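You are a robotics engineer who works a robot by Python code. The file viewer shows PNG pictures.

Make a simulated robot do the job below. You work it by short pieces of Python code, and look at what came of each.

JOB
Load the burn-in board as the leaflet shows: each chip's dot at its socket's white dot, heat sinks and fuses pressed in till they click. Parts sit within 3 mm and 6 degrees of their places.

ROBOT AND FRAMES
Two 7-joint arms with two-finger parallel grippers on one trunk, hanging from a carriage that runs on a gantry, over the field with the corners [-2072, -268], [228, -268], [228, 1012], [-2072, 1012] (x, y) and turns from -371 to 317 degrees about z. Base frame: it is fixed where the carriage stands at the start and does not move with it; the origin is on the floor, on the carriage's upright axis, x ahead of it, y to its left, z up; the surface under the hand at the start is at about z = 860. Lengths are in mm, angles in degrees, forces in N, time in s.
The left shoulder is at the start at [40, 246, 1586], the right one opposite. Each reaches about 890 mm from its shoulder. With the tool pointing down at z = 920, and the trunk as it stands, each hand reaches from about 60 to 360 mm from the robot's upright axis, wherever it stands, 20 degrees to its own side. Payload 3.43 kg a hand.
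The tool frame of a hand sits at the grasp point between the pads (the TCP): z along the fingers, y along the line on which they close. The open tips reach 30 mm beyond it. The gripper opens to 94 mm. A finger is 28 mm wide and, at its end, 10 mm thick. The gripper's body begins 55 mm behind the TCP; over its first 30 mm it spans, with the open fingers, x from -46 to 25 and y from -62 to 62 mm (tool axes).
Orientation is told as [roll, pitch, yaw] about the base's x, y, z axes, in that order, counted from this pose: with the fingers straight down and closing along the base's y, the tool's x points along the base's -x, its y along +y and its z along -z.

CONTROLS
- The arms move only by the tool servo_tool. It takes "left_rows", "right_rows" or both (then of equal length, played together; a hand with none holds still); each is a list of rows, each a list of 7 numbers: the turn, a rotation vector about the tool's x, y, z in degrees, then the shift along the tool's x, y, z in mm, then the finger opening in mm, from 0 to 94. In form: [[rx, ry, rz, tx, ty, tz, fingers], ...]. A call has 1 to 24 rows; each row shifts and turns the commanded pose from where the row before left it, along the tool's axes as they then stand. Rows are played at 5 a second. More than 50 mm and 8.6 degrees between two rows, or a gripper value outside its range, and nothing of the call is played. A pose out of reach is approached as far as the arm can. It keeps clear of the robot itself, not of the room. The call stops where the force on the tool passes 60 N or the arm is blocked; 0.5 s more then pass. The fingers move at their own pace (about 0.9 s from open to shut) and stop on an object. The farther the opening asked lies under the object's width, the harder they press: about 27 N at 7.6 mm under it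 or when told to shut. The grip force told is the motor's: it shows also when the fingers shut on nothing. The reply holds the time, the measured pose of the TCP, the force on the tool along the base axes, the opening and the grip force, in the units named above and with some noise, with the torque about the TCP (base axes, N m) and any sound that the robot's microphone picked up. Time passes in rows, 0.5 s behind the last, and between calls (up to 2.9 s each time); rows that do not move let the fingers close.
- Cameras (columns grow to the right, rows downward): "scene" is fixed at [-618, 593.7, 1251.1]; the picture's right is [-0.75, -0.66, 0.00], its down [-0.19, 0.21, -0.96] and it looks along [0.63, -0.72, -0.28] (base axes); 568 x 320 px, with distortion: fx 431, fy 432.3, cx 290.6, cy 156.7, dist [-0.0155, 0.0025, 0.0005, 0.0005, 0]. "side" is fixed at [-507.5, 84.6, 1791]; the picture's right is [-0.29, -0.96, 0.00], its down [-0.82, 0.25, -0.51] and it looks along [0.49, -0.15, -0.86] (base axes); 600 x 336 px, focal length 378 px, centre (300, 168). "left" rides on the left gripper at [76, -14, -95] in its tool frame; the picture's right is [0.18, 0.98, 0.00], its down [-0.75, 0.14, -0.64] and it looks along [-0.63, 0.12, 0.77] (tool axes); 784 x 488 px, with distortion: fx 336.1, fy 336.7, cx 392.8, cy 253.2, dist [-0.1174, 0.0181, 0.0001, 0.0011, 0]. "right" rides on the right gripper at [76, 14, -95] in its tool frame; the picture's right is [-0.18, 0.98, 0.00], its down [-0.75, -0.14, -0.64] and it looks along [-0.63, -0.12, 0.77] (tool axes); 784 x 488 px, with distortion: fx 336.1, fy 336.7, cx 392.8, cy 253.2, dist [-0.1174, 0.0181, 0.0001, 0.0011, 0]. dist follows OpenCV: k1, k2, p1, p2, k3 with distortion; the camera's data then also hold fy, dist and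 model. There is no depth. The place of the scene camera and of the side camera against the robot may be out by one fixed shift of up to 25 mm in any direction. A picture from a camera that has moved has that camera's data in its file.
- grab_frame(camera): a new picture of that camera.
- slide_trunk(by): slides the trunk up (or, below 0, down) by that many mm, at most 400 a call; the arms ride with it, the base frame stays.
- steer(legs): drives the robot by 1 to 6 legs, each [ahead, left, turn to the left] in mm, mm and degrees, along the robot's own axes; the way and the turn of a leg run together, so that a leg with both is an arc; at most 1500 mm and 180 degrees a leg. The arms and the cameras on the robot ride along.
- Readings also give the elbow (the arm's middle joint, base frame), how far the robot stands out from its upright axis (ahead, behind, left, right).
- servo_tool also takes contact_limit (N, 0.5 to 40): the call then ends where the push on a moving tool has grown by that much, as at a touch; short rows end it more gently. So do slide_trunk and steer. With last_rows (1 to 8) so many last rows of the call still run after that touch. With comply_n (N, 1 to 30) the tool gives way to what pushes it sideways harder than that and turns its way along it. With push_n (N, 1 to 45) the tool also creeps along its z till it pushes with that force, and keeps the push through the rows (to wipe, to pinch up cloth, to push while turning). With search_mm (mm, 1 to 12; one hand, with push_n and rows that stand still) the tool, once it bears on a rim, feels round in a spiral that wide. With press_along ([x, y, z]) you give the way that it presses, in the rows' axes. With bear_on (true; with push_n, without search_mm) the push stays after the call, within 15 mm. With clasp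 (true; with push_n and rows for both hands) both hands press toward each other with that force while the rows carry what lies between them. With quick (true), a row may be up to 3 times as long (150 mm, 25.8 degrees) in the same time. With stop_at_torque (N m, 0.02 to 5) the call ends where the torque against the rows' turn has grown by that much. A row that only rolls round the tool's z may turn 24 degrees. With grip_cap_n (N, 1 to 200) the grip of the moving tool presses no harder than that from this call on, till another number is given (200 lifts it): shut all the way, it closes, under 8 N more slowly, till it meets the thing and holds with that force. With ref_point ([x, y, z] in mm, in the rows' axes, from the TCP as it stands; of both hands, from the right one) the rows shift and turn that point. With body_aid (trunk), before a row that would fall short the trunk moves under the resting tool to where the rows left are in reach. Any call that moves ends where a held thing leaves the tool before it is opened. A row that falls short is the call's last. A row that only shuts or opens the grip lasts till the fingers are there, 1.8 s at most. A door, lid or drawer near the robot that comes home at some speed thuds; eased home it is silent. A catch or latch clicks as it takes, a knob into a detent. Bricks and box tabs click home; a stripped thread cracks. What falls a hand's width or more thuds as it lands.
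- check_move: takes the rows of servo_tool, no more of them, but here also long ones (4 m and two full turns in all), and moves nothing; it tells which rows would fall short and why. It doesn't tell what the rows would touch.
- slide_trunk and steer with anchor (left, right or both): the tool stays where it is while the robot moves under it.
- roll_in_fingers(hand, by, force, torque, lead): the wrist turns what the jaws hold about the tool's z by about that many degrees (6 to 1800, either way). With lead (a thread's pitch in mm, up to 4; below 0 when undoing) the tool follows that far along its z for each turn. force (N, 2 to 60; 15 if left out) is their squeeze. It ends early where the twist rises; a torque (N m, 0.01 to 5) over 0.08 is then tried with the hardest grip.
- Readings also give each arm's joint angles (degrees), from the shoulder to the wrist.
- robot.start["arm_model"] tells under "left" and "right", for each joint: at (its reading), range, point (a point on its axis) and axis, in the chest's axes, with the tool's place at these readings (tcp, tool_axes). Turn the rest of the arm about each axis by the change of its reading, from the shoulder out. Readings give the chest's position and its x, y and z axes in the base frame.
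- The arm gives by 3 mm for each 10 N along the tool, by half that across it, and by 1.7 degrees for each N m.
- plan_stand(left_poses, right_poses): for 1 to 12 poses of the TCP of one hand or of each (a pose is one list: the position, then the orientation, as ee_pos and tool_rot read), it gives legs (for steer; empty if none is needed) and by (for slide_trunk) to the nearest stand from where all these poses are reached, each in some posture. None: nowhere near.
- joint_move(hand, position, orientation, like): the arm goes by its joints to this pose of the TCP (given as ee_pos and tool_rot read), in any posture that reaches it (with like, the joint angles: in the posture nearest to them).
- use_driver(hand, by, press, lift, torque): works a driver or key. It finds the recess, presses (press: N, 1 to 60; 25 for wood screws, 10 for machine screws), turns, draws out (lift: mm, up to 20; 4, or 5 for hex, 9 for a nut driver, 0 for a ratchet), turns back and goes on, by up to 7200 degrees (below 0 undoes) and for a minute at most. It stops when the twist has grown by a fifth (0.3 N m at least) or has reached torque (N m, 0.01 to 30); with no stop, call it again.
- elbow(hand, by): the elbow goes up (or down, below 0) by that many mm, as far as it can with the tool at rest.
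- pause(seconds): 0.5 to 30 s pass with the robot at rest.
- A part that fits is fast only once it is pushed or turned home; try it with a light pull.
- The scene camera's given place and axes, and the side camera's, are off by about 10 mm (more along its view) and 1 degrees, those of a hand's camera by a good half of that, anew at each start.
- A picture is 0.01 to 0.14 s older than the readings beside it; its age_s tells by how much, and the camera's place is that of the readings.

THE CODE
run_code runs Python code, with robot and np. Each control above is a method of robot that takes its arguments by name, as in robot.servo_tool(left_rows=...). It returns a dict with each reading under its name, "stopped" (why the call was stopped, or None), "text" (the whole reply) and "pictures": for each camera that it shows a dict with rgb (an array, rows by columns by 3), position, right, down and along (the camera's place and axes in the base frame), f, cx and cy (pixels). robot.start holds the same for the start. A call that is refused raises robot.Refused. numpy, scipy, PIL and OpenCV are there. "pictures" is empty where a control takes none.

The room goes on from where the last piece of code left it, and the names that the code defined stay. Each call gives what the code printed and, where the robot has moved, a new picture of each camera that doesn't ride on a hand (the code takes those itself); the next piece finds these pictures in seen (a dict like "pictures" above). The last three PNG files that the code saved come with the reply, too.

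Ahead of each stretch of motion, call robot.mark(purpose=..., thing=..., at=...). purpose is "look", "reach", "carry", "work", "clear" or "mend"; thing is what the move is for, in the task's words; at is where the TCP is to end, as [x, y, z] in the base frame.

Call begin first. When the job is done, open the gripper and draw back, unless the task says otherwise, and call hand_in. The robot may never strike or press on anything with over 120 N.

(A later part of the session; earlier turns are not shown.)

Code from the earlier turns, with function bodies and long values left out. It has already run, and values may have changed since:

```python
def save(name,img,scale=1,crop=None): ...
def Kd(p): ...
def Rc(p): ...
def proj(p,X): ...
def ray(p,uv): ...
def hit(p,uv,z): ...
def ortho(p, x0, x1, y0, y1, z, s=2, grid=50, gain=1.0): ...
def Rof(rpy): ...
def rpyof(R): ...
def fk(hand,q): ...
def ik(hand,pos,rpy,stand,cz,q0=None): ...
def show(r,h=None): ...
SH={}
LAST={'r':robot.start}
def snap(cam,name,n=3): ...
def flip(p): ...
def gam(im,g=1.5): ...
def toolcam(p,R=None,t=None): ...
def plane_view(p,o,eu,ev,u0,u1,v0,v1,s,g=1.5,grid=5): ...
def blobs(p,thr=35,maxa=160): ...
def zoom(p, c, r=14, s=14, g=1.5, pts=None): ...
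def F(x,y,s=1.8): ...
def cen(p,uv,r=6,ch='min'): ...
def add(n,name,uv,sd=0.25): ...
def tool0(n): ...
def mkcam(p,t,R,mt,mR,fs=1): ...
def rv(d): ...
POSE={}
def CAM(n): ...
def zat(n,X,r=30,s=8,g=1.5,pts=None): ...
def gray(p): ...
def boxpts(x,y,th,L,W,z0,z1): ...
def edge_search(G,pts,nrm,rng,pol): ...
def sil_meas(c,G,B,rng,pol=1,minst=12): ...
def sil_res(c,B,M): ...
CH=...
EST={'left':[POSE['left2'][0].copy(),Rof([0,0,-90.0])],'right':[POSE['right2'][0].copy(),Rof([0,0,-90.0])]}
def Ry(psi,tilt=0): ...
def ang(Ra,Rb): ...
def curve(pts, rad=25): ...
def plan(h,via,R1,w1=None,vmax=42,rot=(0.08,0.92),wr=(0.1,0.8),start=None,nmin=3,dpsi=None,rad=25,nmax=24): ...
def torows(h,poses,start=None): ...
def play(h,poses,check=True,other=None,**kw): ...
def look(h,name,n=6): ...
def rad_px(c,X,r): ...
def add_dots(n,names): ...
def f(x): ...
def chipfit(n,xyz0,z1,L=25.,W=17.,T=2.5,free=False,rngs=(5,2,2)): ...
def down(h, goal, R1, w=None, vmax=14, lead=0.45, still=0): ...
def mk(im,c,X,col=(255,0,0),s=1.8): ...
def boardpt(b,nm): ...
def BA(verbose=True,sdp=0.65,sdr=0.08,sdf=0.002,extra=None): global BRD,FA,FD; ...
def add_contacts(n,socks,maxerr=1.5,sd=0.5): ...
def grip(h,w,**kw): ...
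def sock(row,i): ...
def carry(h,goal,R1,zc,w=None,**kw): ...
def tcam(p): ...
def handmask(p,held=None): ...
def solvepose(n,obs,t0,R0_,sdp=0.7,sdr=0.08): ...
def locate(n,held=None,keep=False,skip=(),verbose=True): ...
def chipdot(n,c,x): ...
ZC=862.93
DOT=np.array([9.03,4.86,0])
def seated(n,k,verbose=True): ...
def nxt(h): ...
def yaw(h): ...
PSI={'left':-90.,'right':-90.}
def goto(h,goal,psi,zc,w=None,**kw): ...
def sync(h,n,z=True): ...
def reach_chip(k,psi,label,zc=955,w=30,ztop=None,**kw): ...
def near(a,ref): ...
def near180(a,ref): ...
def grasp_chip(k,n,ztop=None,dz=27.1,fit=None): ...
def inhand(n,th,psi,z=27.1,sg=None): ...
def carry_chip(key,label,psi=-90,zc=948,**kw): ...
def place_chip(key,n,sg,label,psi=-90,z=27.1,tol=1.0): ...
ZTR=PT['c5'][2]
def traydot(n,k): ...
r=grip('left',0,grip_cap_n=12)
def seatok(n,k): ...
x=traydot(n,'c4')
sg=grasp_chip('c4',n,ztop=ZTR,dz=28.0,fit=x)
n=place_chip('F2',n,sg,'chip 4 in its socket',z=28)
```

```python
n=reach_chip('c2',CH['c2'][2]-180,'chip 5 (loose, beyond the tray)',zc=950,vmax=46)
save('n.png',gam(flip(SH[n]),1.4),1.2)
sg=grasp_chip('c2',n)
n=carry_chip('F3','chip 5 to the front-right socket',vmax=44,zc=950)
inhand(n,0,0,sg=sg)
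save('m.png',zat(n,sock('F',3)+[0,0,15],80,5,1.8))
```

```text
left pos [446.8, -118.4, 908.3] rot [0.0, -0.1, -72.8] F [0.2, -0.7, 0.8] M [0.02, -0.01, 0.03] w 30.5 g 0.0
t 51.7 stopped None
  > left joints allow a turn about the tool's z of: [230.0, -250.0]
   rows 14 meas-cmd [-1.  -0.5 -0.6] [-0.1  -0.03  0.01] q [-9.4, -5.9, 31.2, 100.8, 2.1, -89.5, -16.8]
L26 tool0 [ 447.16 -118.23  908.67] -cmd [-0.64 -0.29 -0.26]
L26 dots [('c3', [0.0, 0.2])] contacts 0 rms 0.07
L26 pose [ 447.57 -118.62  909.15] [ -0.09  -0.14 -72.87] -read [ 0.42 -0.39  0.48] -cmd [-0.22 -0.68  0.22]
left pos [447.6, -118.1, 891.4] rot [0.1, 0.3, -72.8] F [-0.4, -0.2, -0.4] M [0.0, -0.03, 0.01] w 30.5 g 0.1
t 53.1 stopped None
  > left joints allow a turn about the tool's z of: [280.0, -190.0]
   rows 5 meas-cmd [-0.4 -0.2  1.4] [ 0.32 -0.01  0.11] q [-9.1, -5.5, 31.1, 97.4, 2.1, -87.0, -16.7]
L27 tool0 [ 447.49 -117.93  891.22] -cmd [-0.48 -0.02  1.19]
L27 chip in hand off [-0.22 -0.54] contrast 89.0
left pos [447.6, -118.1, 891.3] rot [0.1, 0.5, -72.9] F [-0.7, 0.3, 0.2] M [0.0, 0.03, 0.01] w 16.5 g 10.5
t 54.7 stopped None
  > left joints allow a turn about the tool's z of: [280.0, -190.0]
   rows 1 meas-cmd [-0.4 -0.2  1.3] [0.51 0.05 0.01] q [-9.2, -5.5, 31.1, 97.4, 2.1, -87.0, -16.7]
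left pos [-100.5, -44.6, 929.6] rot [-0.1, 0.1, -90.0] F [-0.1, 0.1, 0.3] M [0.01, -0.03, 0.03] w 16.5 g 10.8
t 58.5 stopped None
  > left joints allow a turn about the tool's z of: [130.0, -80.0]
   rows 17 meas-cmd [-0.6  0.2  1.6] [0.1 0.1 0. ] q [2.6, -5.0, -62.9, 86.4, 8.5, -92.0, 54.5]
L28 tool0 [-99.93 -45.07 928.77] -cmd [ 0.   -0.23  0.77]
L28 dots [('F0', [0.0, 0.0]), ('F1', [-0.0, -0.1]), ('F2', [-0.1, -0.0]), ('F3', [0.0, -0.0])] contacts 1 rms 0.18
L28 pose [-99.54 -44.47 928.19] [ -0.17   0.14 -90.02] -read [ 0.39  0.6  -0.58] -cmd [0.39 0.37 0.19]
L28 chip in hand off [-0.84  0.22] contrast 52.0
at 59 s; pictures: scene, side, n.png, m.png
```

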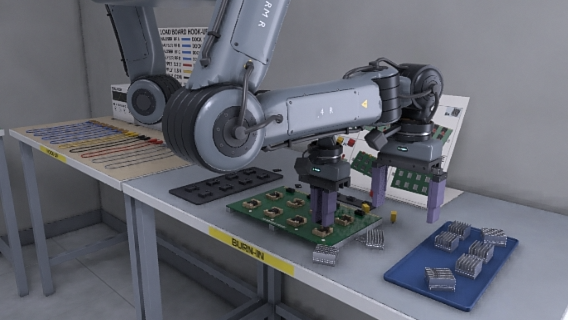

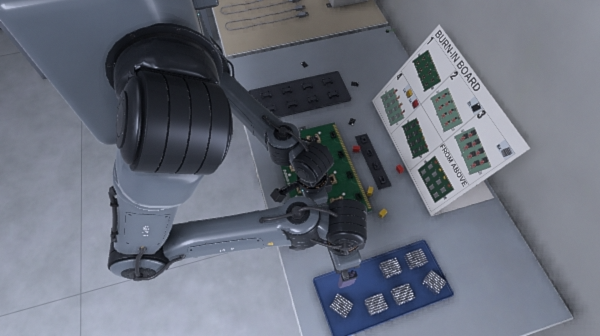

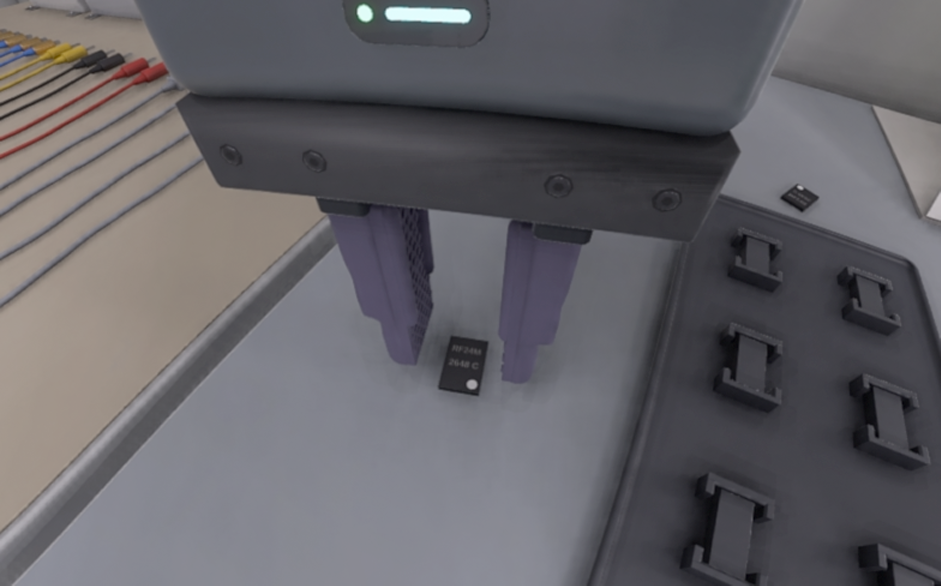

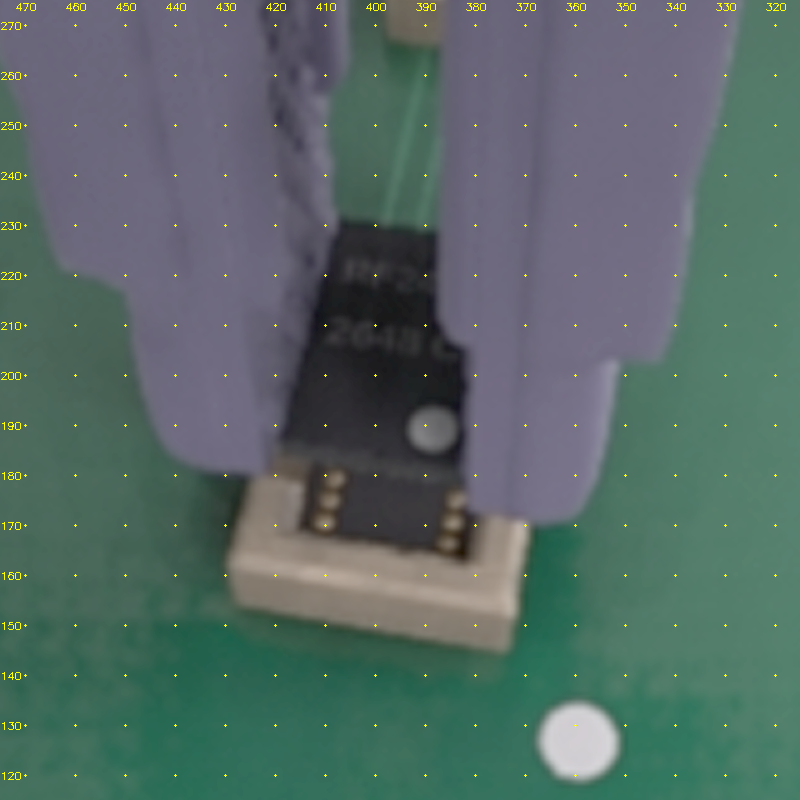

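```python
n=place_chip('F3',n,sg,'chip 5 in its socket',z=27.6)
assert seatok(n,'F3')
n=reach_chip('c3',CH['c3'][2],'chip 6 (loose, behind the tray)',zc=955,vmax=46)
save('n.png',gam(flip(SH[n]),1.4),1.2)
print(chipfit(n,CH['c3'],ZC,L=24.5,W=16.7,T=3),CH['c3'])
```

```text
L28 chip in hand off [-1.11  0.27] contrast 52.0
left pos [-100.0, -43.3, 915.5] rot [-0.1, 0.1, -90.0] F [-0.4, -0.1, 0.3] M [-0.01, 0.0, -0.01] w 16.5 g 10.8
t 59.6 stopped None
  > left joints allow a turn about the tool's z of: [140.0, -70.0]
   rows 4 meas-cmd [0.  0.4 0.2] [0.1 0.1 0. ] q [2.4, -5.2, -62.8, 84.3, 8.5, -90.0, 54.4]
L29 tool0 [-100.13  -43.67  915.42] -cmd [-0.1   0.05  0.12]
L29 dots [('F0', [-0.0, 0.0]), ('F1', [0.0, -0.1]), ('F2', [0.0, 0.1]), ('F3', [-0.1, 0.0])] contacts 0 rms 0.04
L29 pose [-100.3   -44.08  915.69] [ -0.18   0.17 -90.03] -read [-0.16 -0.41  0.27] -cmd [-0.26 -0.36  0.39]
chip-socket [-0.36 -0.27]
left pos [-100.1, -43.0, 915.4] rot [0.3, -0.1, -90.0] F [-0.2, 0.0, -0.3] M [-0.02, 0.0, 0.0] w 28.0 g 0.0
t 60.4 stopped None
  > left joints allow a turn about the tool's z of: [140.0, -70.0]
   rows 1 meas-cmd [-0.1  0.7  0.1] [-0.1 -0.3  0. ] q [2.8, -5.1, -63.5, 84.2, 8.7, -90.1, 54.9]
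L30 tool0 [-99.9  -43.63 915.36] -cmd [0.13 0.09 0.06]
L30 pose [-100.17  -43.64  915.17] [  0.22  -0.17 -90.01] -read [-0.27 -0.   -0.18] -cmd [-0.13  0.08 -0.13]
F3 dot off by [ 0.03 -0.29] px [-0.   0.6]
F3 dot off by [ 0.03 -0.29] px [-0.   0.6]
left pos [306.2, -325.2, 911.3] rot [0.1, 0.2, -118.1] F [-0.1, 0.3, -1.2] M [-0.01, -0.02, 0.01] w 30.1 g 0.1
t 63.8 stopped None
  > left joints allow a turn about the tool's z of: [290.0, -260.0]
   rows 15 meas-cmd [ 1.1 -0.2  2.4] [ 0.13 -0.18  0.22] q [16.8, 2.8, 4.5, 69.1, -16.5, -86.0, -16.8]
L31 tool0 [ 305.84 -325.11  911.38] -cmd [ 0.7  -0.14  2.45]
L31 dots [('c8', [-0.0, -0.1])] contacts 0 rms 0.02
L31 pose [ 305.87 -324.71  911.32] [   0.15    0.2  -118.15] -read [ 0.03  0.4  -0.06] -cmd [0.72 0.26 2.39]
(array([ 306.08, -325.25, -118.32]), np.float64(0.11845562192577198), 73) [ 305.14 -324.97 -118.32]
at 64 s; pictures: scene, side, m.png, n.png
```

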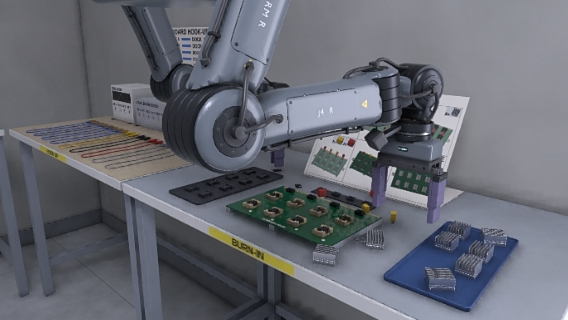

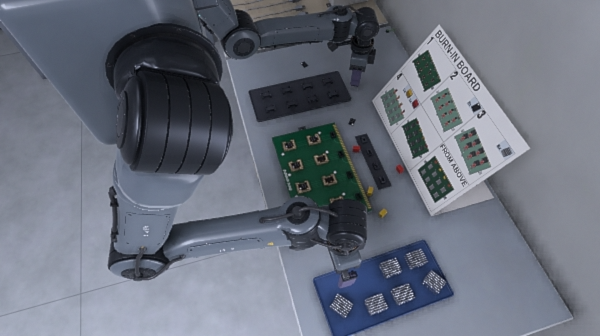

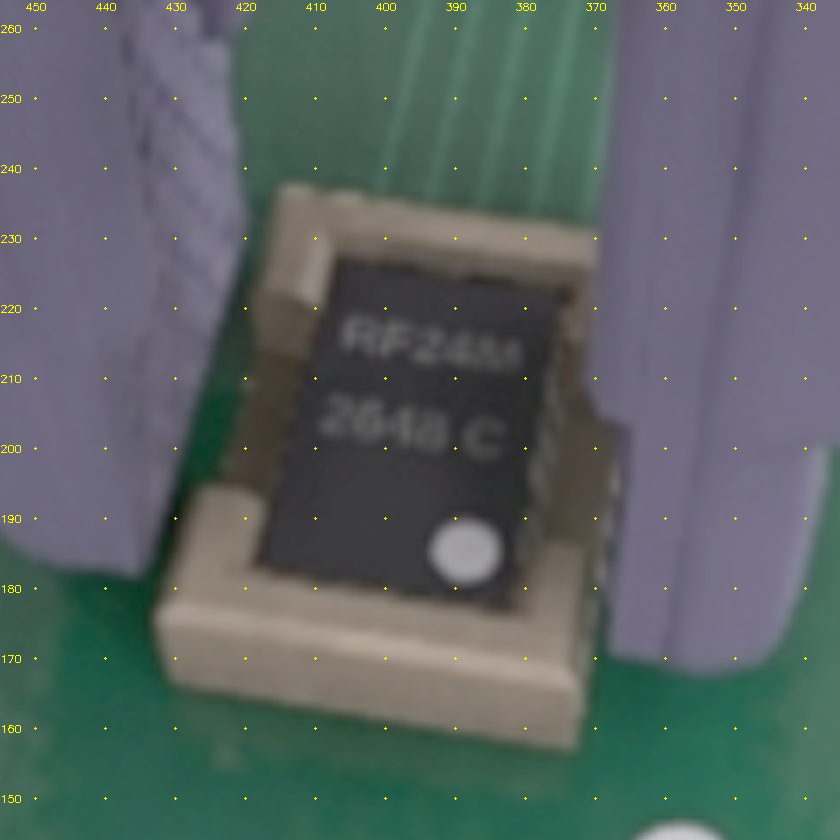

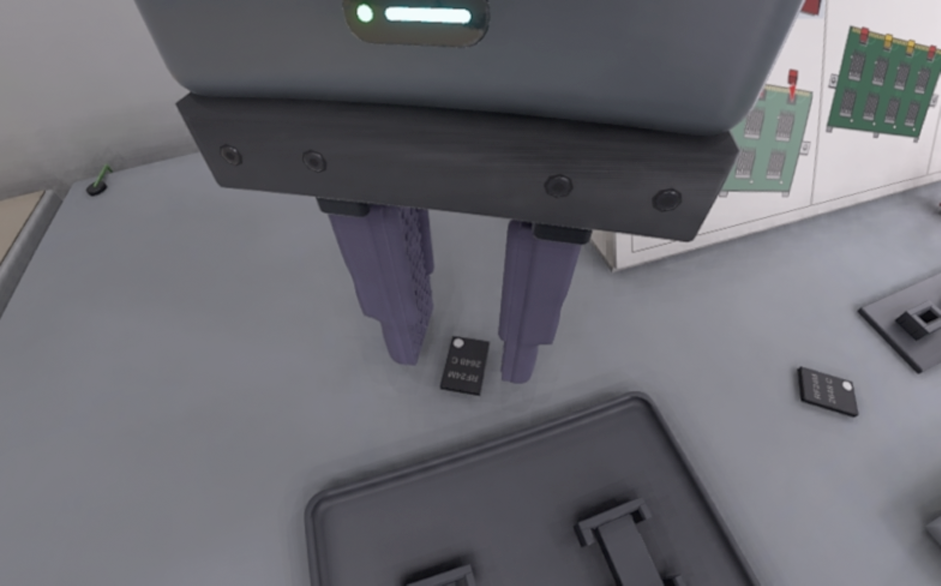

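```python
print(chipfit(n,CH['c3'],ZC,T=3,free=True),chipfit('L11',CH['c7'],ZC,T=3,free=True),chipfit('L26',CH['c2'],ZC,T=3,free=True))
POSE[n][0][2]-=0.6
sg=grasp_chip('c3',n)
n=carry_chip('B3','chip 6 to the back-right socket',vmax=44,zc=955)
n=place_chip('B3',n,sg,'chip 6 in its socket',z=27.3)
print(seatok(n,'B3'))
```

```text
(array([ 306.07, -325.27, -118.33,   24.7 ,   16.77]), np.float64(0.10223387847079482), 73) (array([200.62, -55.03,  57.37,  24.46,  16.68]), np.float64(0.06799454978181668), 73) (array([ 447.97, -117.91,  107.09,   24.52,   16.76]), np.float64(0.0782908750804909), 74)
left pos [306.0, -324.1, 890.0] rot [-0.1, -0.2, -118.5] F [0.9, 1.1, 0.1] M [0.04, -0.03, 0.04] w 30.2 g 0.5
t 65.1 stopped None
  > left joints allow a turn about the tool's z of: [290.0, -270.0]
   rows 5 meas-cmd [-0.2  0.9 -0. ] [-0.13  0.18 -0.18] q [17.6, 3.4, 3.8, 64.8, -16.2, -82.0, -17.1]
L32 tool0 [ 305.53 -324.6   890.27] -cmd [-0.63  0.36  0.24]
L32 chip in hand off [ 0.07 -0.39] contrast 86.0
left pos [305.9, -324.2, 890.1] rot [-0.1, -0.2, -118.5] F [-0.1, -0.3, -0.8] M [0.01, 0.0, 0.02] w 16.6 g 10.4
t 66.4 stopped None
  > left joints allow a turn about the tool's z of: [290.0, -270.0]
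   rows 1 meas-cmd [-0.3  0.8  0.1] [-0.13  0.18 -0.18] q [17.6, 3.4, 3.8, 64.7, -16.2, -82.0, -17.2]
left pos [-100.9, -120.8, 926.4] rot [0.2, -0.1, -89.9] F [-0.1, 0.1, -0.1] M [-0.01, -0.03, 0.02] w 16.5 g 9.8
t 72.2 stopped None
  > left joints allow a turn about the tool's z of: [360.0, -30.0]
   rows 15 meas-cmd [-0.9  0.  -1.6] [-0.1 -0.2  0.1] q [44.4, -10.6, -84.6, 61.5, -76.9, -45.3, 154.5]
L33 tool0 [ -99.77 -120.47  926.64] -cmd [ 0.19  0.37 -1.36]
L33 dots [('F1', [0.0, 0.0]), ('c8', [0.2, -0.1])] contacts 29 rms 0.12
L33 pose [ -99.68 -120.49  926.63] [  0.17  -0.06 -89.9 ] -read [ 0.09 -0.02 -0.01] -cmd [ 0.28  0.35 -1.37]
L33 chip in hand off [-0.47  0.34] contrast 44.0
left pos [-100.8, -120.9, 916.9] rot [-0.5, 0.1, -90.0] F [0.3, -0.4, 0.1] M [-0.01, -0.02, 0.01] w 16.5 g 10.6
t 73.1 stopped None
  > left joints allow a turn about the tool's z of: [360.0, -40.0]
   rows 3 meas-cmd [-0.7 -0.5  1.6] [0.1 0.5 0. ] q [43.8, -10.2, -85.4, 60.6, -73.8, -44.8, 151.9]
L34 tool0 [-101.06 -120.07  916.97] -cmd [-1.01  0.3   1.67]
L34 dots [('F1', [-0.1, 0.1]), ('c8', [0.2, 0.0])] contacts 29 rms 0.16
L34 pose [-100.15 -120.35  915.67] [ -0.5   -0.01 -89.99] -read [ 0.92 -0.28 -1.31] -cmd [-0.09  0.01  0.37]
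chip-socket [-0.35  0.01]
left pos [-101.1, -120.9, 916.8] rot [-0.5, 0.1, -90.0] F [0.9, -0.2, -0.7] M [0.04, 0.02, 0.04] w 28.5 g 0.1
t 73.8 stopped None
  > left joints allow a turn about the tool's z of: [360.0, -40.0]
   rows 1 meas-cmd [-1.  -0.5  1.5] [0.1 0.5 0. ] q [43.8, -10.2, -85.4, 60.5, -73.8, -44.8, 151.9]
L35 tool0 [-101.36 -120.12  916.87] -cmd [-1.31  0.25  1.57]
L35 pose [-100.45 -120.29  915.55] [ -0.53   0.01 -89.99] -read [ 0.92 -0.18 -1.32] -cmd [-0.39  0.07  0.25]
B3 dot off by [ 0.24 -0.23] px [0.4 0.5]
B3 dot off by [ 0.24 -0.23] px [0.4 0.5]
True
at 74 s; pictures: scene, side, m.png
```

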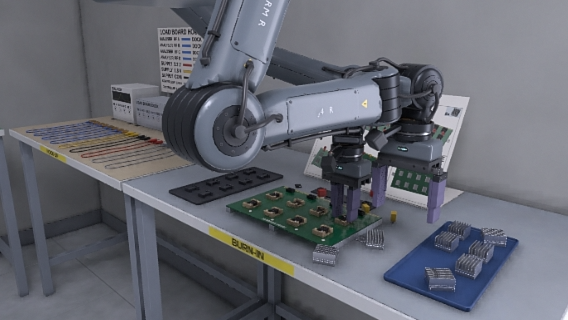

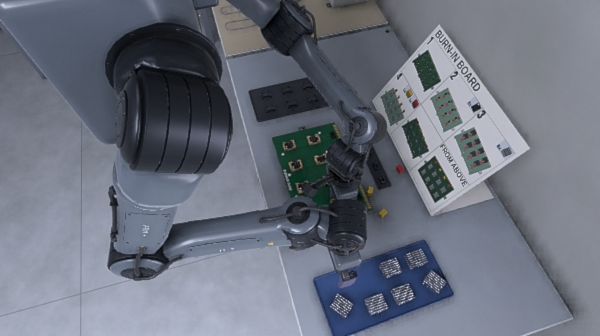

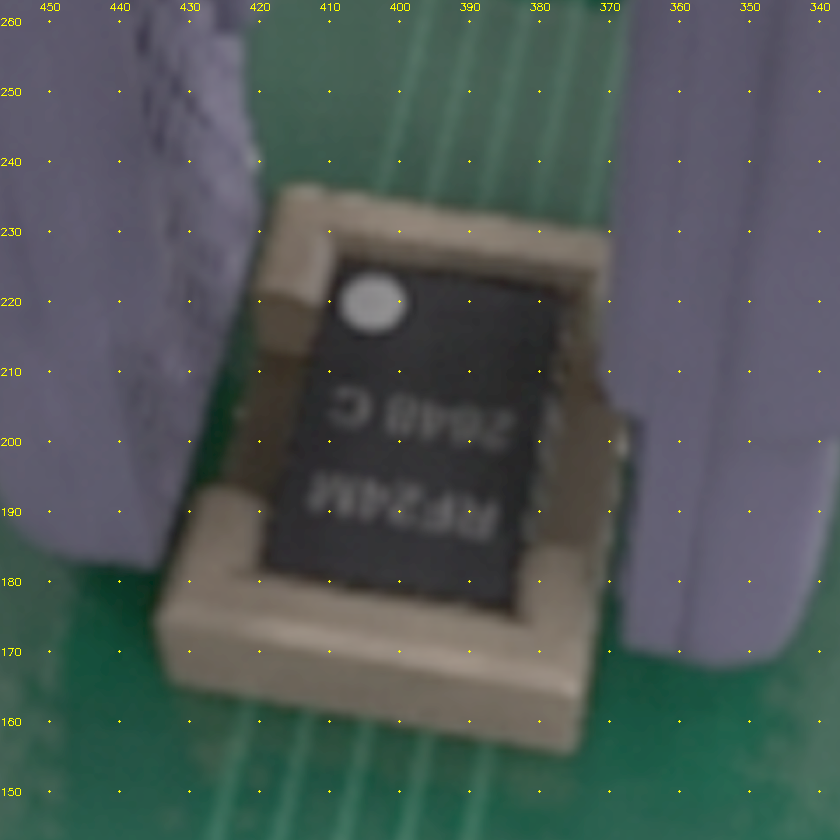

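```python
print(LAST['r']['left_elbow'],LAST['r']['chest position'])
sync('left',n); EST['left'][1]=Ry(-90)
n=reach_chip('c8',CH['c8'][2]-360,'chip 7 (loose, behind the board)',zc=955,vmax=40,rot=(0.1,0.95))
print(LAST['r']['left_elbow'])
save('n.png',gam(flip(SH[n]),1.4),1.6)
print(chipfit(n,CH['c8'],ZC,L=24.5,W=16.7,T=3,free=True),CH['c8'])
```

```text
[183.4, -72.4, 1237.7] [27.5, 198.0, 1471.7]
left pos [158.3, -262.1, 909.1] rot [0.0, -0.3, 141.4] F [0.2, 0.2, -0.6] M [-0.01, 0.0, -0.03] w 30.2 g 0.0
t 78.5 stopped None
  > left joints allow a turn about the tool's z of: [210.0, -340.0]
   rows 21 meas-cmd [-0.2 -2.5  0.2] [0.19 0.23 0.02] q [70.3, 18.6, -116.7, 74.6, -53.5, -9.6, 18.6]
L36 tool0 [ 158.08 -262.26  909.4 ] -cmd [-0.45 -2.7   0.47]
L36 pose [ 158.08 -262.26  909.4 ] [ -0.01  -0.23 141.32] -read [0. 0. 0.] -cmd [-0.45 -2.7   0.47]
[356.5, -148.0, 1344.1]
(array([ 158.94, -260.95,  140.59,   24.73,   16.97]), np.float64(0.10206322692894716), 75) [ 158.53 -259.56  141.38]
at 78 s; pictures: scene, side, n.png
```

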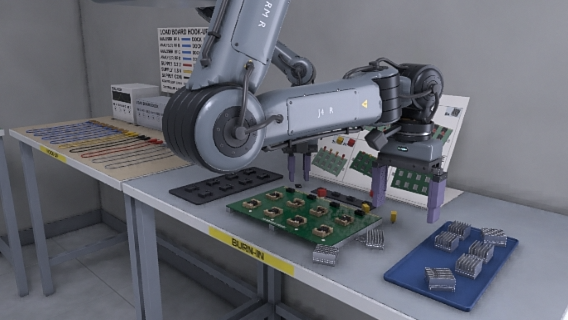

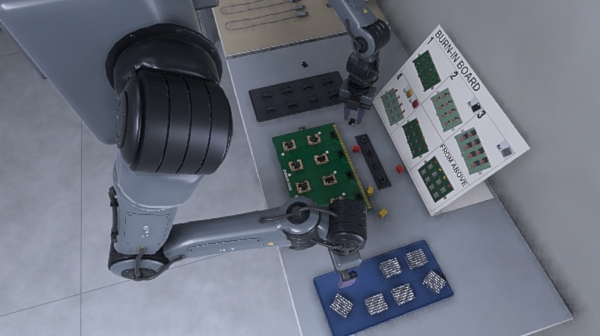

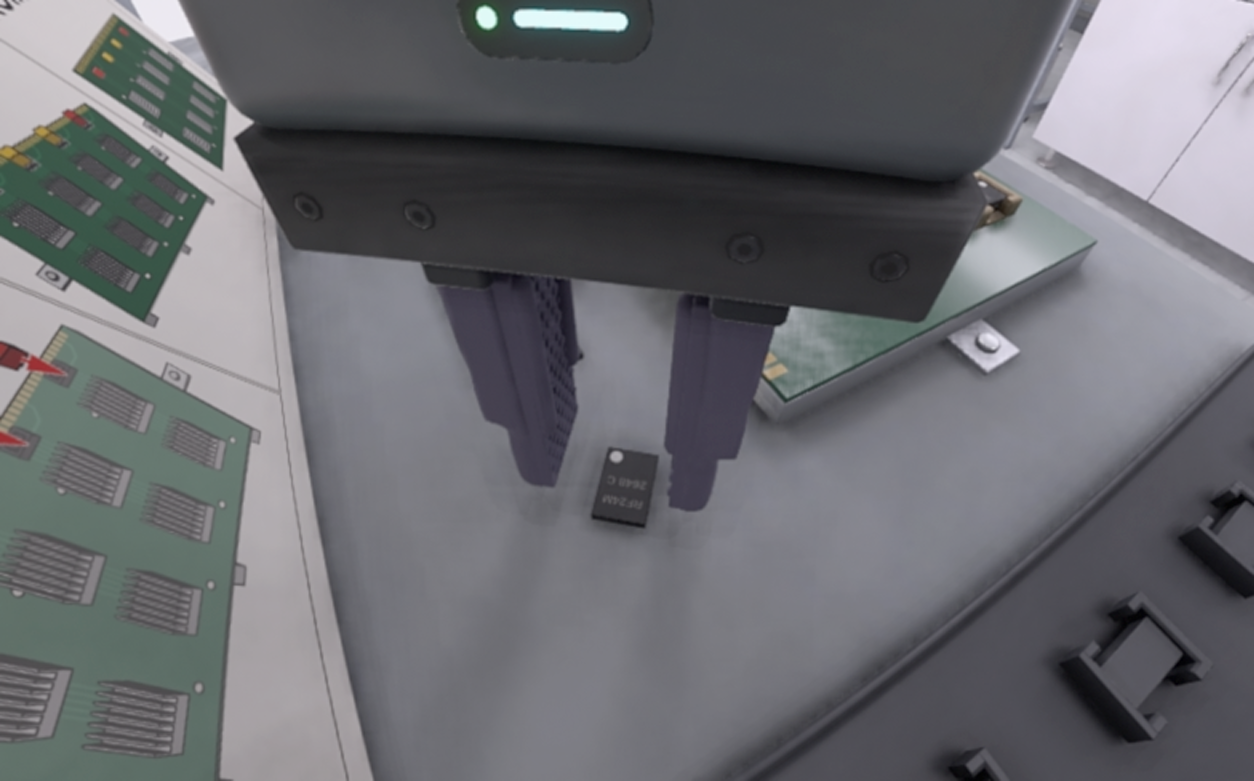

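```python
POSE[n][0][2]-=0.8
sg=grasp_chip('c8',n)
n=carry_chip('B2','chip 7 to the third back socket',vmax=40,zc=955,rot=(0.1,0.95))
print(LAST['r']['left_elbow']); inhand(n,0,0,sg=sg)
save('m.png',zat(n,sock('B',2)+[0,0,15],80,5,1.8))
```

```text
left pos [159.2, -258.8, 889.7] rot [0.0, -0.2, 140.5] F [0.0, -0.6, 0.3] M [0.01, 0.0, 0.03] w 30.2 g 0.1
t 79.7 stopped None
  > left joints allow a turn about the tool's z of: [200.0, -330.0]
   rows 4 meas-cmd [-0.1  2.4 -0.3] [ 0.13  0.15 -0.09] q [68.4, 17.5, -117.5, 71.6, -51.6, -9.4, 16.4]
L37 tool0 [ 158.43 -259.42  889.68] -cmd [-0.9   1.74 -0.35]
L37 chip in hand off [0.61 0.53] contrast 89.0
left pos [159.0, -260.7, 891.4] rot [0.0, -0.2, 140.5] F [-0.2, 0.5, -0.9] M [0.01, 0.02, 0.01] w 16.6 g 10.3
t 81.0 stopped None
  > left joints allow a turn about the tool's z of: [200.0, -330.0]
   rows 1 meas-cmd [-0.3  0.5  1.4] [ 0.13  0.15 -0.09] q [68.4, 17.5, -117.5, 71.4, -51.6, -9.3, 16.3]
left pos [-28.4, -117.4, 929.1] rot [0.0, -0.2, -90.1] F [0.3, -1.6, 0.5] M [0.0, -0.01, 0.0] w 16.5 g 10.1
t 85.7 stopped None
  > left joints allow a turn about the tool's z of: [360.0, -10.0]
   rows 21 meas-cmd [-0.4  3.5  1.1] [-0.2  0.  -0.1] q [53.5, 1.4, -98.1, 79.6, -73.6, -34.4, 165.6]
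L38 tool0 [ -27.97 -117.78  928.98] -cmd [-0.01  3.08  0.98]
L38 dots [('B3', [-0.0, -0.1]), ('F0', [-0.1, 0.1])] contacts 15 rms 0.12
L38 pose [ -27.21 -117.99  928.09] [ -0.04  -0.22 -90.18] -read [ 0.76 -0.21 -0.89] -cmd [0.75 2.87 0.09]
[253.4, -112.8, 1269.5]
L38 chip in hand off [-0.57  0.25] contrast 49.0
at 86 s; pictures: scene, side, m.png
```

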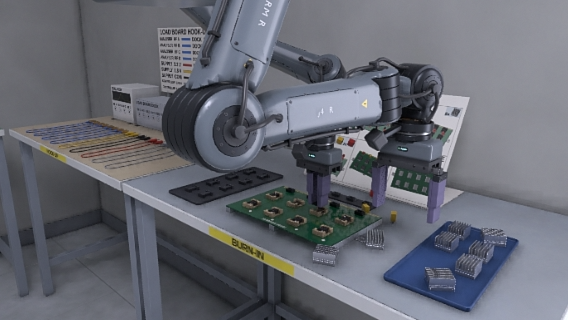

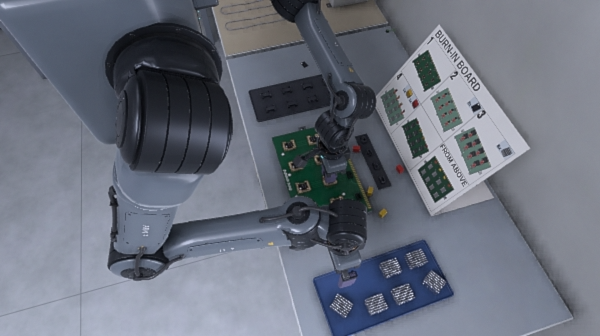

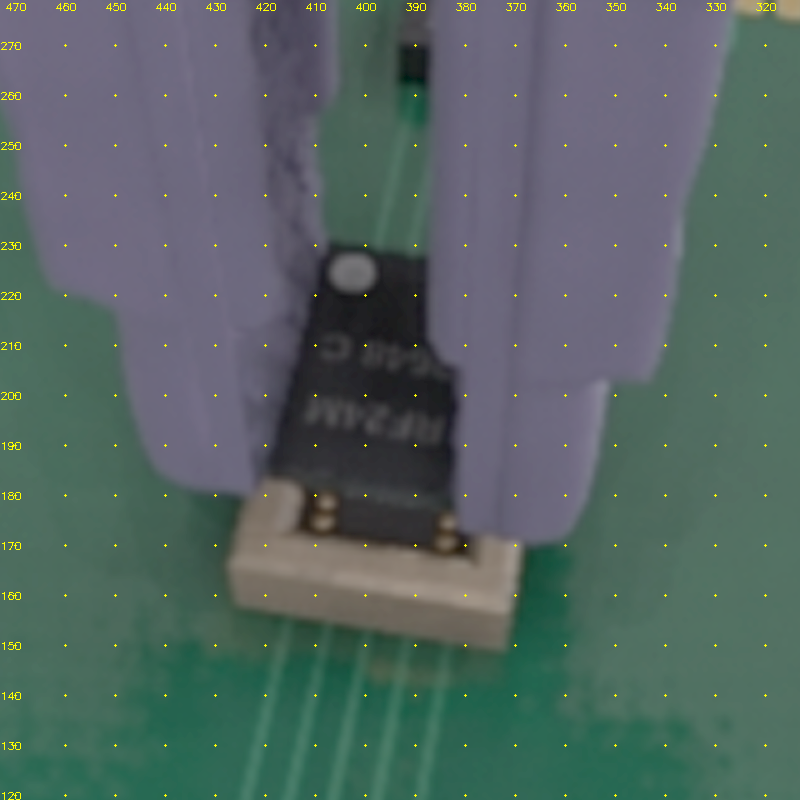

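```python
n=place_chip('B2',n,sg,'chip 7 in its socket',z=27.3)
print(seatok(n,'B2'))
sync('left',n); EST['left'][1]=Ry(-90)
x,y,th=CH['c1']
ps=carry('left',[x,y,ZC+46],Ry(th),955,30,dpsi=th+90,vmax=44,rot=(0.15,0.95),rad=18)
print(len(ps),robot.check_move(left_rows=torows('left',ps))['text'])
```

```text
L38 chip in hand off [-0.71  0.28] contrast 49.0
left pos [-28.7, -120.9, 916.2] rot [-0.1, -0.2, -90.1] F [-0.5, 0.5, 2.1] M [0.04, -0.04, 0.0] w 16.5 g 10.4
t 86.7 stopped None
  > left joints allow a turn about the tool's z of: [360.0, -170.0]
   rows 4 meas-cmd [-0.6 -0.7  0.9] [-0.2  0.1 -0.1] q [52.7, 0.8, -98.8, 76.9, -71.3, -34.2, 163.0]
L39 tool0 [ -28.9  -120.78  915.87] -cmd [-0.84 -0.63  0.57]
L39 dots [('B3', [-0.3, -0.1]), ('F0', [-0.2, 0.1])] contacts 15 rms 0.18
L39 pose [ -28.89 -120.92  915.53] [ -0.16  -0.22 -90.21] -read [ 0.01 -0.14 -0.34] -cmd [-0.83 -0.77  0.23]
chip-socket [-0.92 -0.89]
left pos [-28.3, -121.1, 914.7] rot [0.2, 0.0, -89.9] F [1.0, -0.1, -0.6] M [0.02, 0.02, -0.02] w 28.4 g 0.1
t 87.5 stopped None
  > left joints allow a turn about the tool's z of: [360.0, -170.0]
   rows 1 meas-cmd [-0.2 -0.9 -0.6] [ 0.  -0.2  0.1] q [52.6, 0.5, -98.7, 76.3, -71.6, -34.0, 163.1]
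L40 tool0 [ -28.32 -121.44  914.98] -cmd [-0.26 -1.29 -0.32]
L40 pose [ -28.63 -121.13  914.18] [  0.15   0.03 -89.91] -read [-0.31  0.31 -0.79] -cmd [-0.57 -0.98 -1.12]
B2 dot off by [ 0.22 -0.35] px [0.3 0.7]
B2 dot off by [ 0.22 -0.35] px [0.3 0.7]
True
19 left hand would fall short: row 6, 7, 8, 9, 10, 12, 14 (row 6: joint 5, 7 at its end (1 is at the shoulder); short by 21.0 mm and 6.0 degrees; another posture of the arm reaches the last pose; with body_aid the robot looks for a place from which the rows are in reach)
at 88 s; pictures: scene, side, m.png
```

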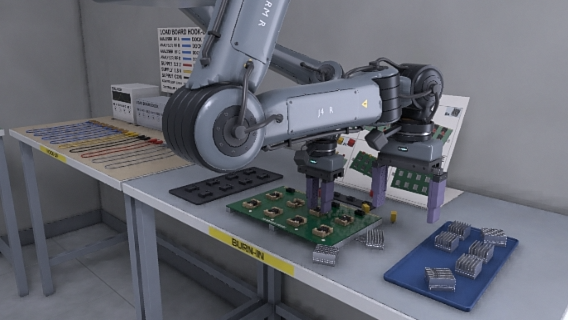

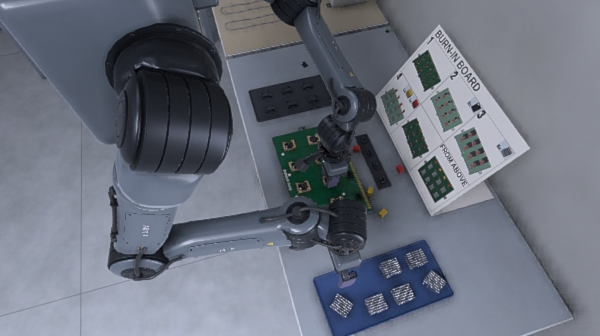

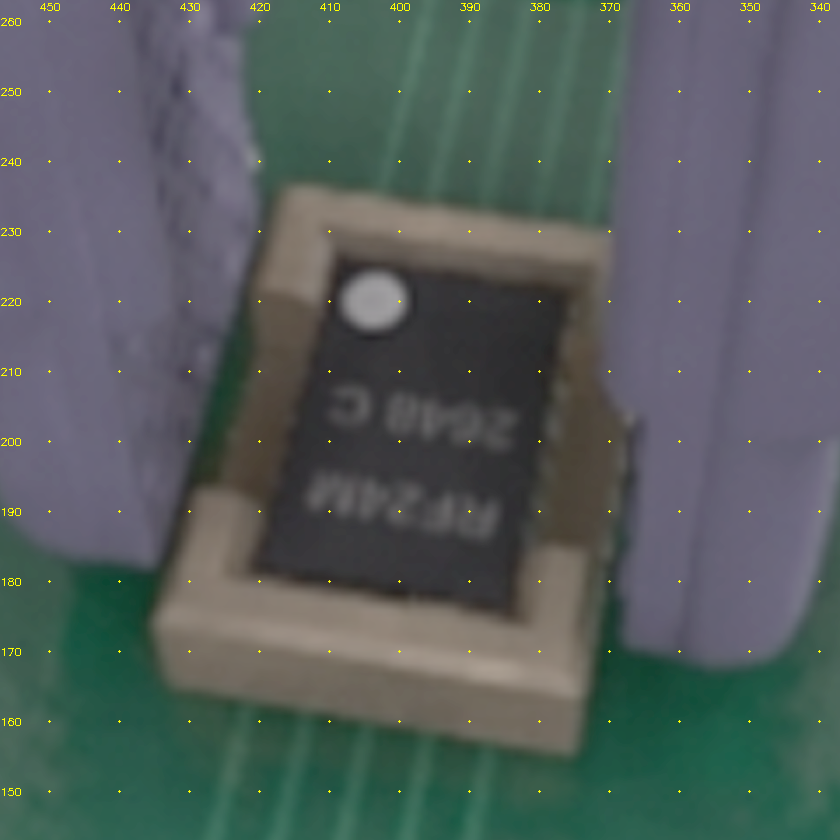

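```python
n=reach_chip('c1',CH['c1'][2]-180,'chip 8 (loose, beyond the tray)',zc=955,vmax=46,rot=(0.08,0.9))
print(LAST['r']['left_elbow'])
save('n.png',gam(flip(SH[n]),1.4),1.2)
print(chipfit(n,CH['c1'],ZC,L=24.5,W=16.7,T=3,free=True),CH['c1'])
```

```text
left pos [440.3, -188.3, 909.8] rot [-0.2, 0.0, -163.1] F [0.3, -0.1, -0.4] M [-0.04, 0.03, 0.02] w 30.3 g 0.1
t 90.9 stopped None
  > left joints allow a turn about the tool's z of: [230.0, -140.0]
   rows 15 meas-cmd [-0.7  1.1  0.9] [0.19 0.06 0.21] q [64.1, 59.2, -110.8, 87.2, -46.4, -10.9, 42.9]
L41 tool0 [ 440.71 -188.39  909.82] -cmd [-0.32  1.01  0.89]
L41 pose [ 440.71 -188.39  909.82] [  -0.22    0.02 -163.2 ] -read [0. 0. 0.] -cmd [-0.32  1.01  0.89]
[551.7, -15.0, 1377.3]
(array([ 440.91, -189.33,   16.71,   24.51,   16.81]), np.float64(0.11235368843842067), 73) [ 441.03 -189.4    16.69]
at 91 s; pictures: scene, side, n.png
```

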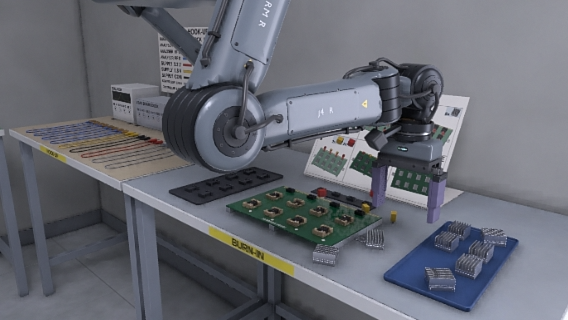

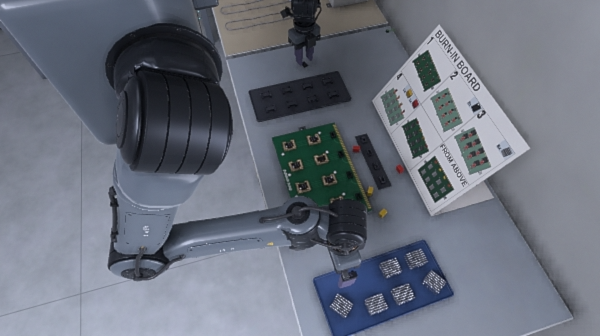

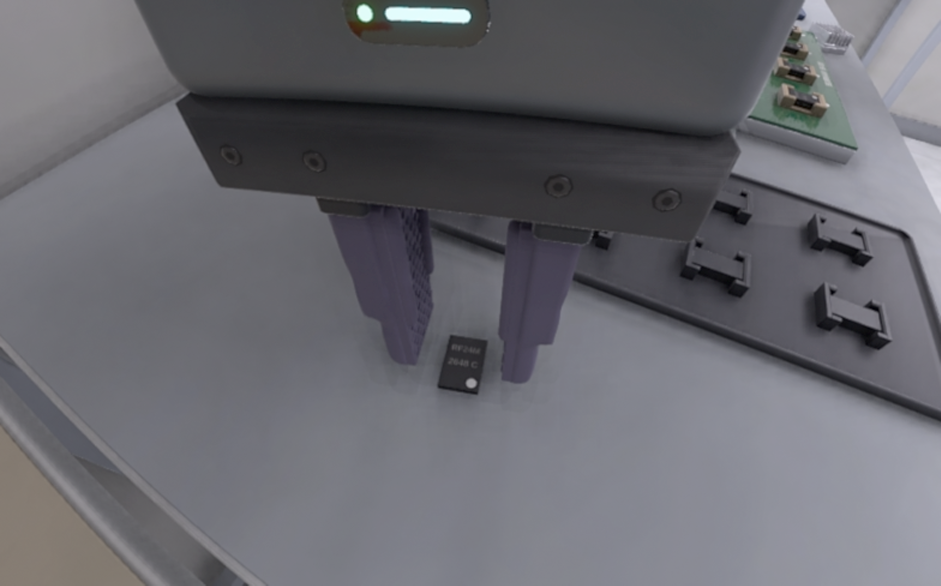

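```python
POSE[n][0][2]-=0.3
sg=grasp_chip('c1',n); print(sg,PSI)
n=carry_chip('B1','chip 8 to the second back socket',psi=-270,vmax=44,zc=955,rot=(0.08,0.95))
print(LAST['r']['left_elbow']); inhand(n,0,0,sg=sg)
save('m.png',gam(flip(SH[n]),1.4),1.8)
```

```text
left pos [441.9, -188.9, 889.8] rot [-0.1, 0.0, -163.1] F [0.0, 0.3, 0.0] M [-0.03, 0.01, -0.03] w 30.3 g 0.0
t 92.2 stopped None
  > left joints allow a turn about the tool's z of: [230.0, -140.0]
   rows 5 meas-cmd [ 0.9  0.4 -0.2] [0.1  0.03 0.18] q [61.9, 57.1, -110.9, 83.6, -44.0, -10.2, 42.0]
L42 tool0 [ 442.33 -189.72  889.99] -cmd [ 1.29 -0.47 -0.04]
L42 chip in hand off [ 0.09 -0.27] contrast 83.0
left pos [441.8, -189.0, 889.8] rot [-0.1, 0.0, -163.1] F [0.2, 0.8, -0.1] M [0.02, -0.02, 0.01] w 16.2 g 10.9
t 93.8 stopped None
  > left joints allow a turn about the tool's z of: [230.0, -140.0]
   rows 1 meas-cmd [ 0.8  0.3 -0.2] [0.1  0.03 0.18] q [61.9, 57.0, -110.9, 83.6, -44.0, -10.2, 42.0]
-1 {'left': np.float64(-163.2790795698448), 'right': -90.0}
left pos [44.0, -120.3, 928.3] rot [-0.1, 0.3, 90.1] F [0.1, 0.8, 0.2] M [0.0, -0.05, -0.01] w 16.2 g 10.7
t 97.8 stopped None
  > left joints allow a turn about the tool's z of: [180.0, -190.0]
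   rows 18 meas-cmd [-0.   0.6  0.3] [-0.3 -0.1  0.1] q [68.7, 7.6, -118.7, 92.9, -59.5, -22.9, -5.3]
L43 tool0 [  43.62 -121.01  928.44] -cmd [-0.42 -0.13  0.44]
L43 dots [('B0', [-0.0, -0.0]), ('B1', [0.0, 0.1]), ('B2', [-0.1, -0.0]), ('B3', [-0.1, -0.1])] contacts 2 rms 0.09
L43 pose [  44.95 -120.12  927.63] [-0.18  0.26 90.06] -read [ 1.34  0.89 -0.81] -cmd [ 0.91  0.76 -0.37]
[291.9, -151.1, 1335.5]
L43 chip in hand off [-0.24  0.08] contrast 50.0
at 98 s; pictures: scene, side, m.png
```

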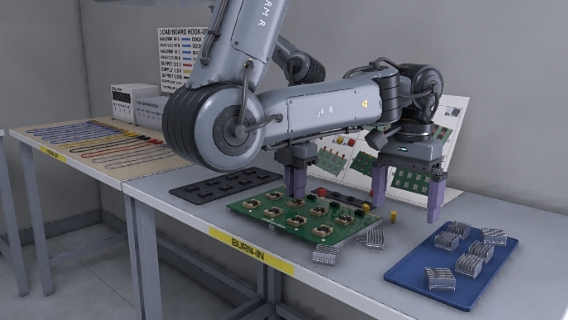

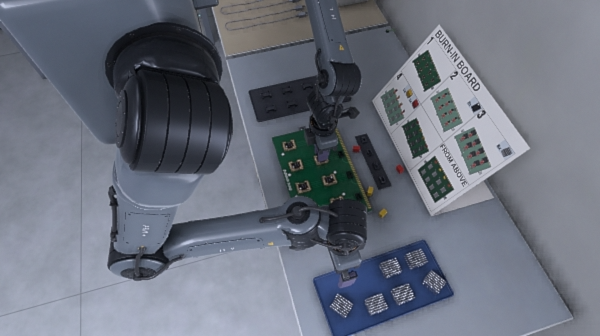

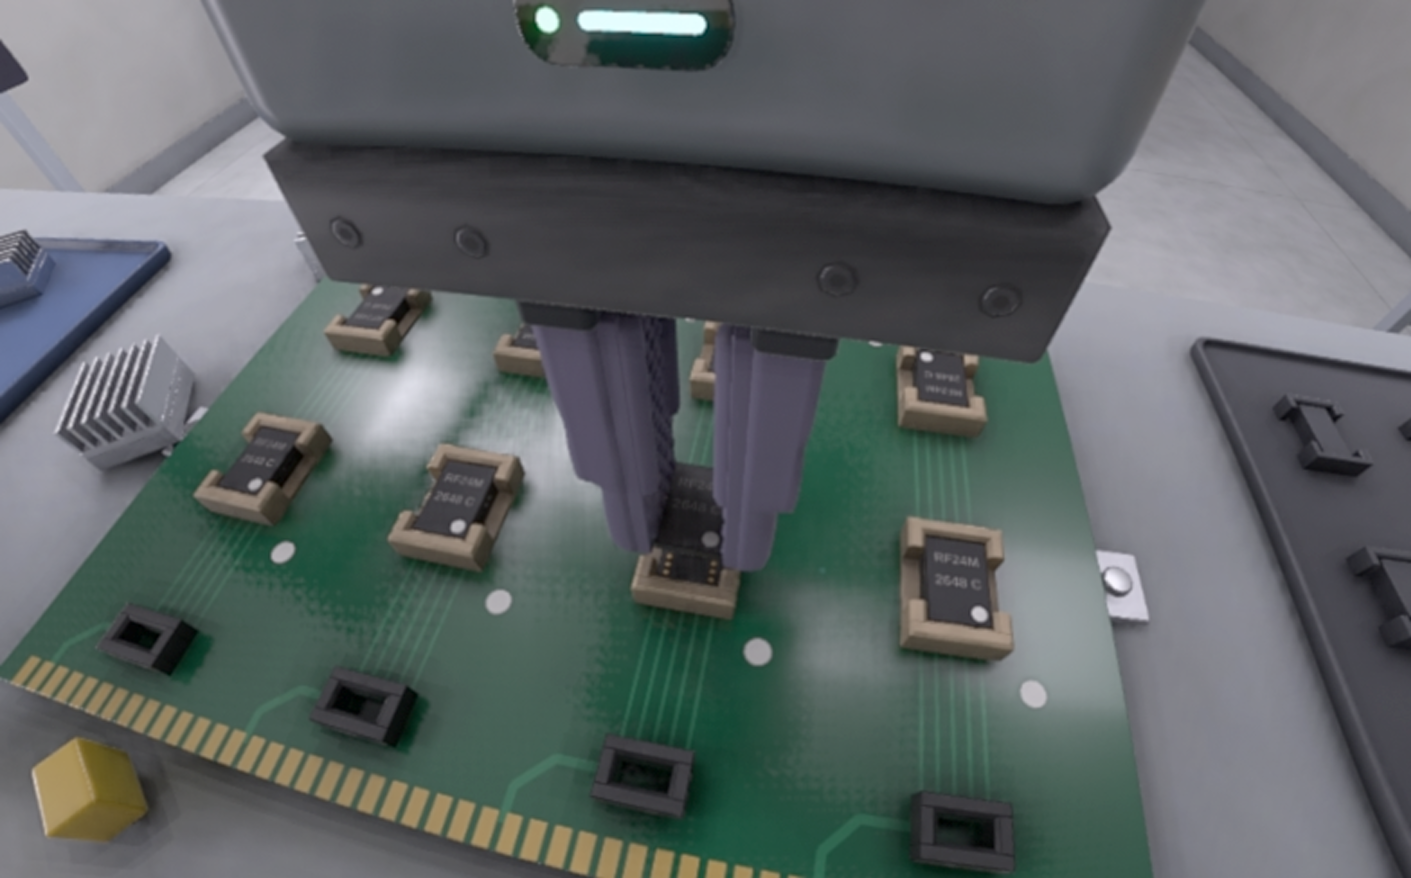

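```python
n=place_chip('B1',n,sg,'chip 8 in its socket',psi=-270,z=27.2)
for k in['B0','B1','B2','B3']: seated(n,k)
for k in['F0','F3']: seated('L43',k)
save('a.png',np.hstack([zat('L43',[-175,-105,875],45,8,1.5),zat('L43',sock('B',3)+[0,0,8],45,8,1.5)]))
```

```text
L43 chip in hand off [-0.29  0.09] contrast 50.0
left pos [43.0, -122.2, 915.5] rot [0.2, 0.0, 90.2] F [0.3, 0.4, 0.2] M [-0.03, -0.02, -0.02] w 16.2 g 10.8
t 98.8 stopped None
  > left joints allow a turn about the tool's z of: [180.0, -200.0]
   rows 4 meas-cmd [-1.1 -1.   0.2] [-0.   0.2  0.2] q [67.6, 7.2, -119.2, 90.5, -57.9, -22.4, -7.3]
L44 tool0 [  43.35 -122.83  914.98] -cmd [-0.79 -1.65 -0.32]
L44 dots [('B0', [-0.1, -0.1]), ('B1', [0.0, 0.1]), ('B2', [0.1, 0.1]), ('B3', [-0.1, -0.0])] contacts 0 rms 0.08
L44 pose [  44.   -122.25  915.65] [ 0.14 -0.04 90.12] -read [0.65 0.58 0.68] -cmd [-0.14 -1.07  0.35]
chip-socket [-0.22 -1.05]
left pos [42.6, -119.8, 915.8] rot [0.2, 0.0, 90.2] F [-0.5, 0.1, 0.4] M [-0.03, 0.02, -0.02] w 16.2 g 11.1
t 99.4 stopped None
  > left joints allow a turn about the tool's z of: [180.0, -200.0]
   rows 2 meas-cmd [-1.8  0.3  0.2] [-0.   0.2  0.2] q [67.5, 7.3, -119.2, 90.7, -57.8, -22.6, -7.1]
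L45 tool0 [  42.85 -120.38  915.73] -cmd [-1.51 -0.25  0.13]
L45 dots [('B0', [-0.1, -0.1]), ('B1', [0.0, 0.1]), ('B2', [-0.0, 0.1]), ('B3', [-0.0, -0.0])] contacts 0 rms 0.07
L45 pose [  43.68 -120.63  915.6 ] [ 0.16 -0.02 90.11] -read [ 0.83 -0.25 -0.13] -cmd [-0.68 -0.51 -0.  ]
chip-socket [-0.54  0.55]
left pos [44.0, -121.8, 917.0] rot [0.2, 0.0, 90.2] F [-0.5, 0.2, 0.1] M [0.0, -0.02, -0.03] w 28.3 g 0.1
t 100.2 stopped None
  > left joints allow a turn about the tool's z of: [180.0, -200.0]
   rows 1 meas-cmd [-0.4 -1.7  1.4] [-0.   0.2  0.2] q [67.5, 7.4, -119.2, 90.7, -57.8, -22.5, -7.3]
L46 tool0 [  44.15 -122.08  916.43] -cmd [-0.21 -1.95  0.83]
L46 pose [  44.6  -121.12  915.55] [ 0.16 -0.04 90.11] -read [ 0.45  0.96 -0.88] -cmd [ 0.25 -0.99 -0.05]
B1 dot off by [0.45 0.07] px [-1. -0.]
B0 dot off by [0.57 0.34] px [-1.2  0.5]
B1 dot off by [0.45 0.07] px [-1. -0.]
B2 dot off by [-0.19  0.21] px [0.2 0.4]
B3 dot off by [-0.33  0.39] px [0.  0.7]
F0 dot off by [0.16 0.73] px [-0.2  0.8]
F3 dot off by [-0.47  0.61] px [0.1 0.6]
at 100 s; pictures: scene, side, m.png, a.png
```

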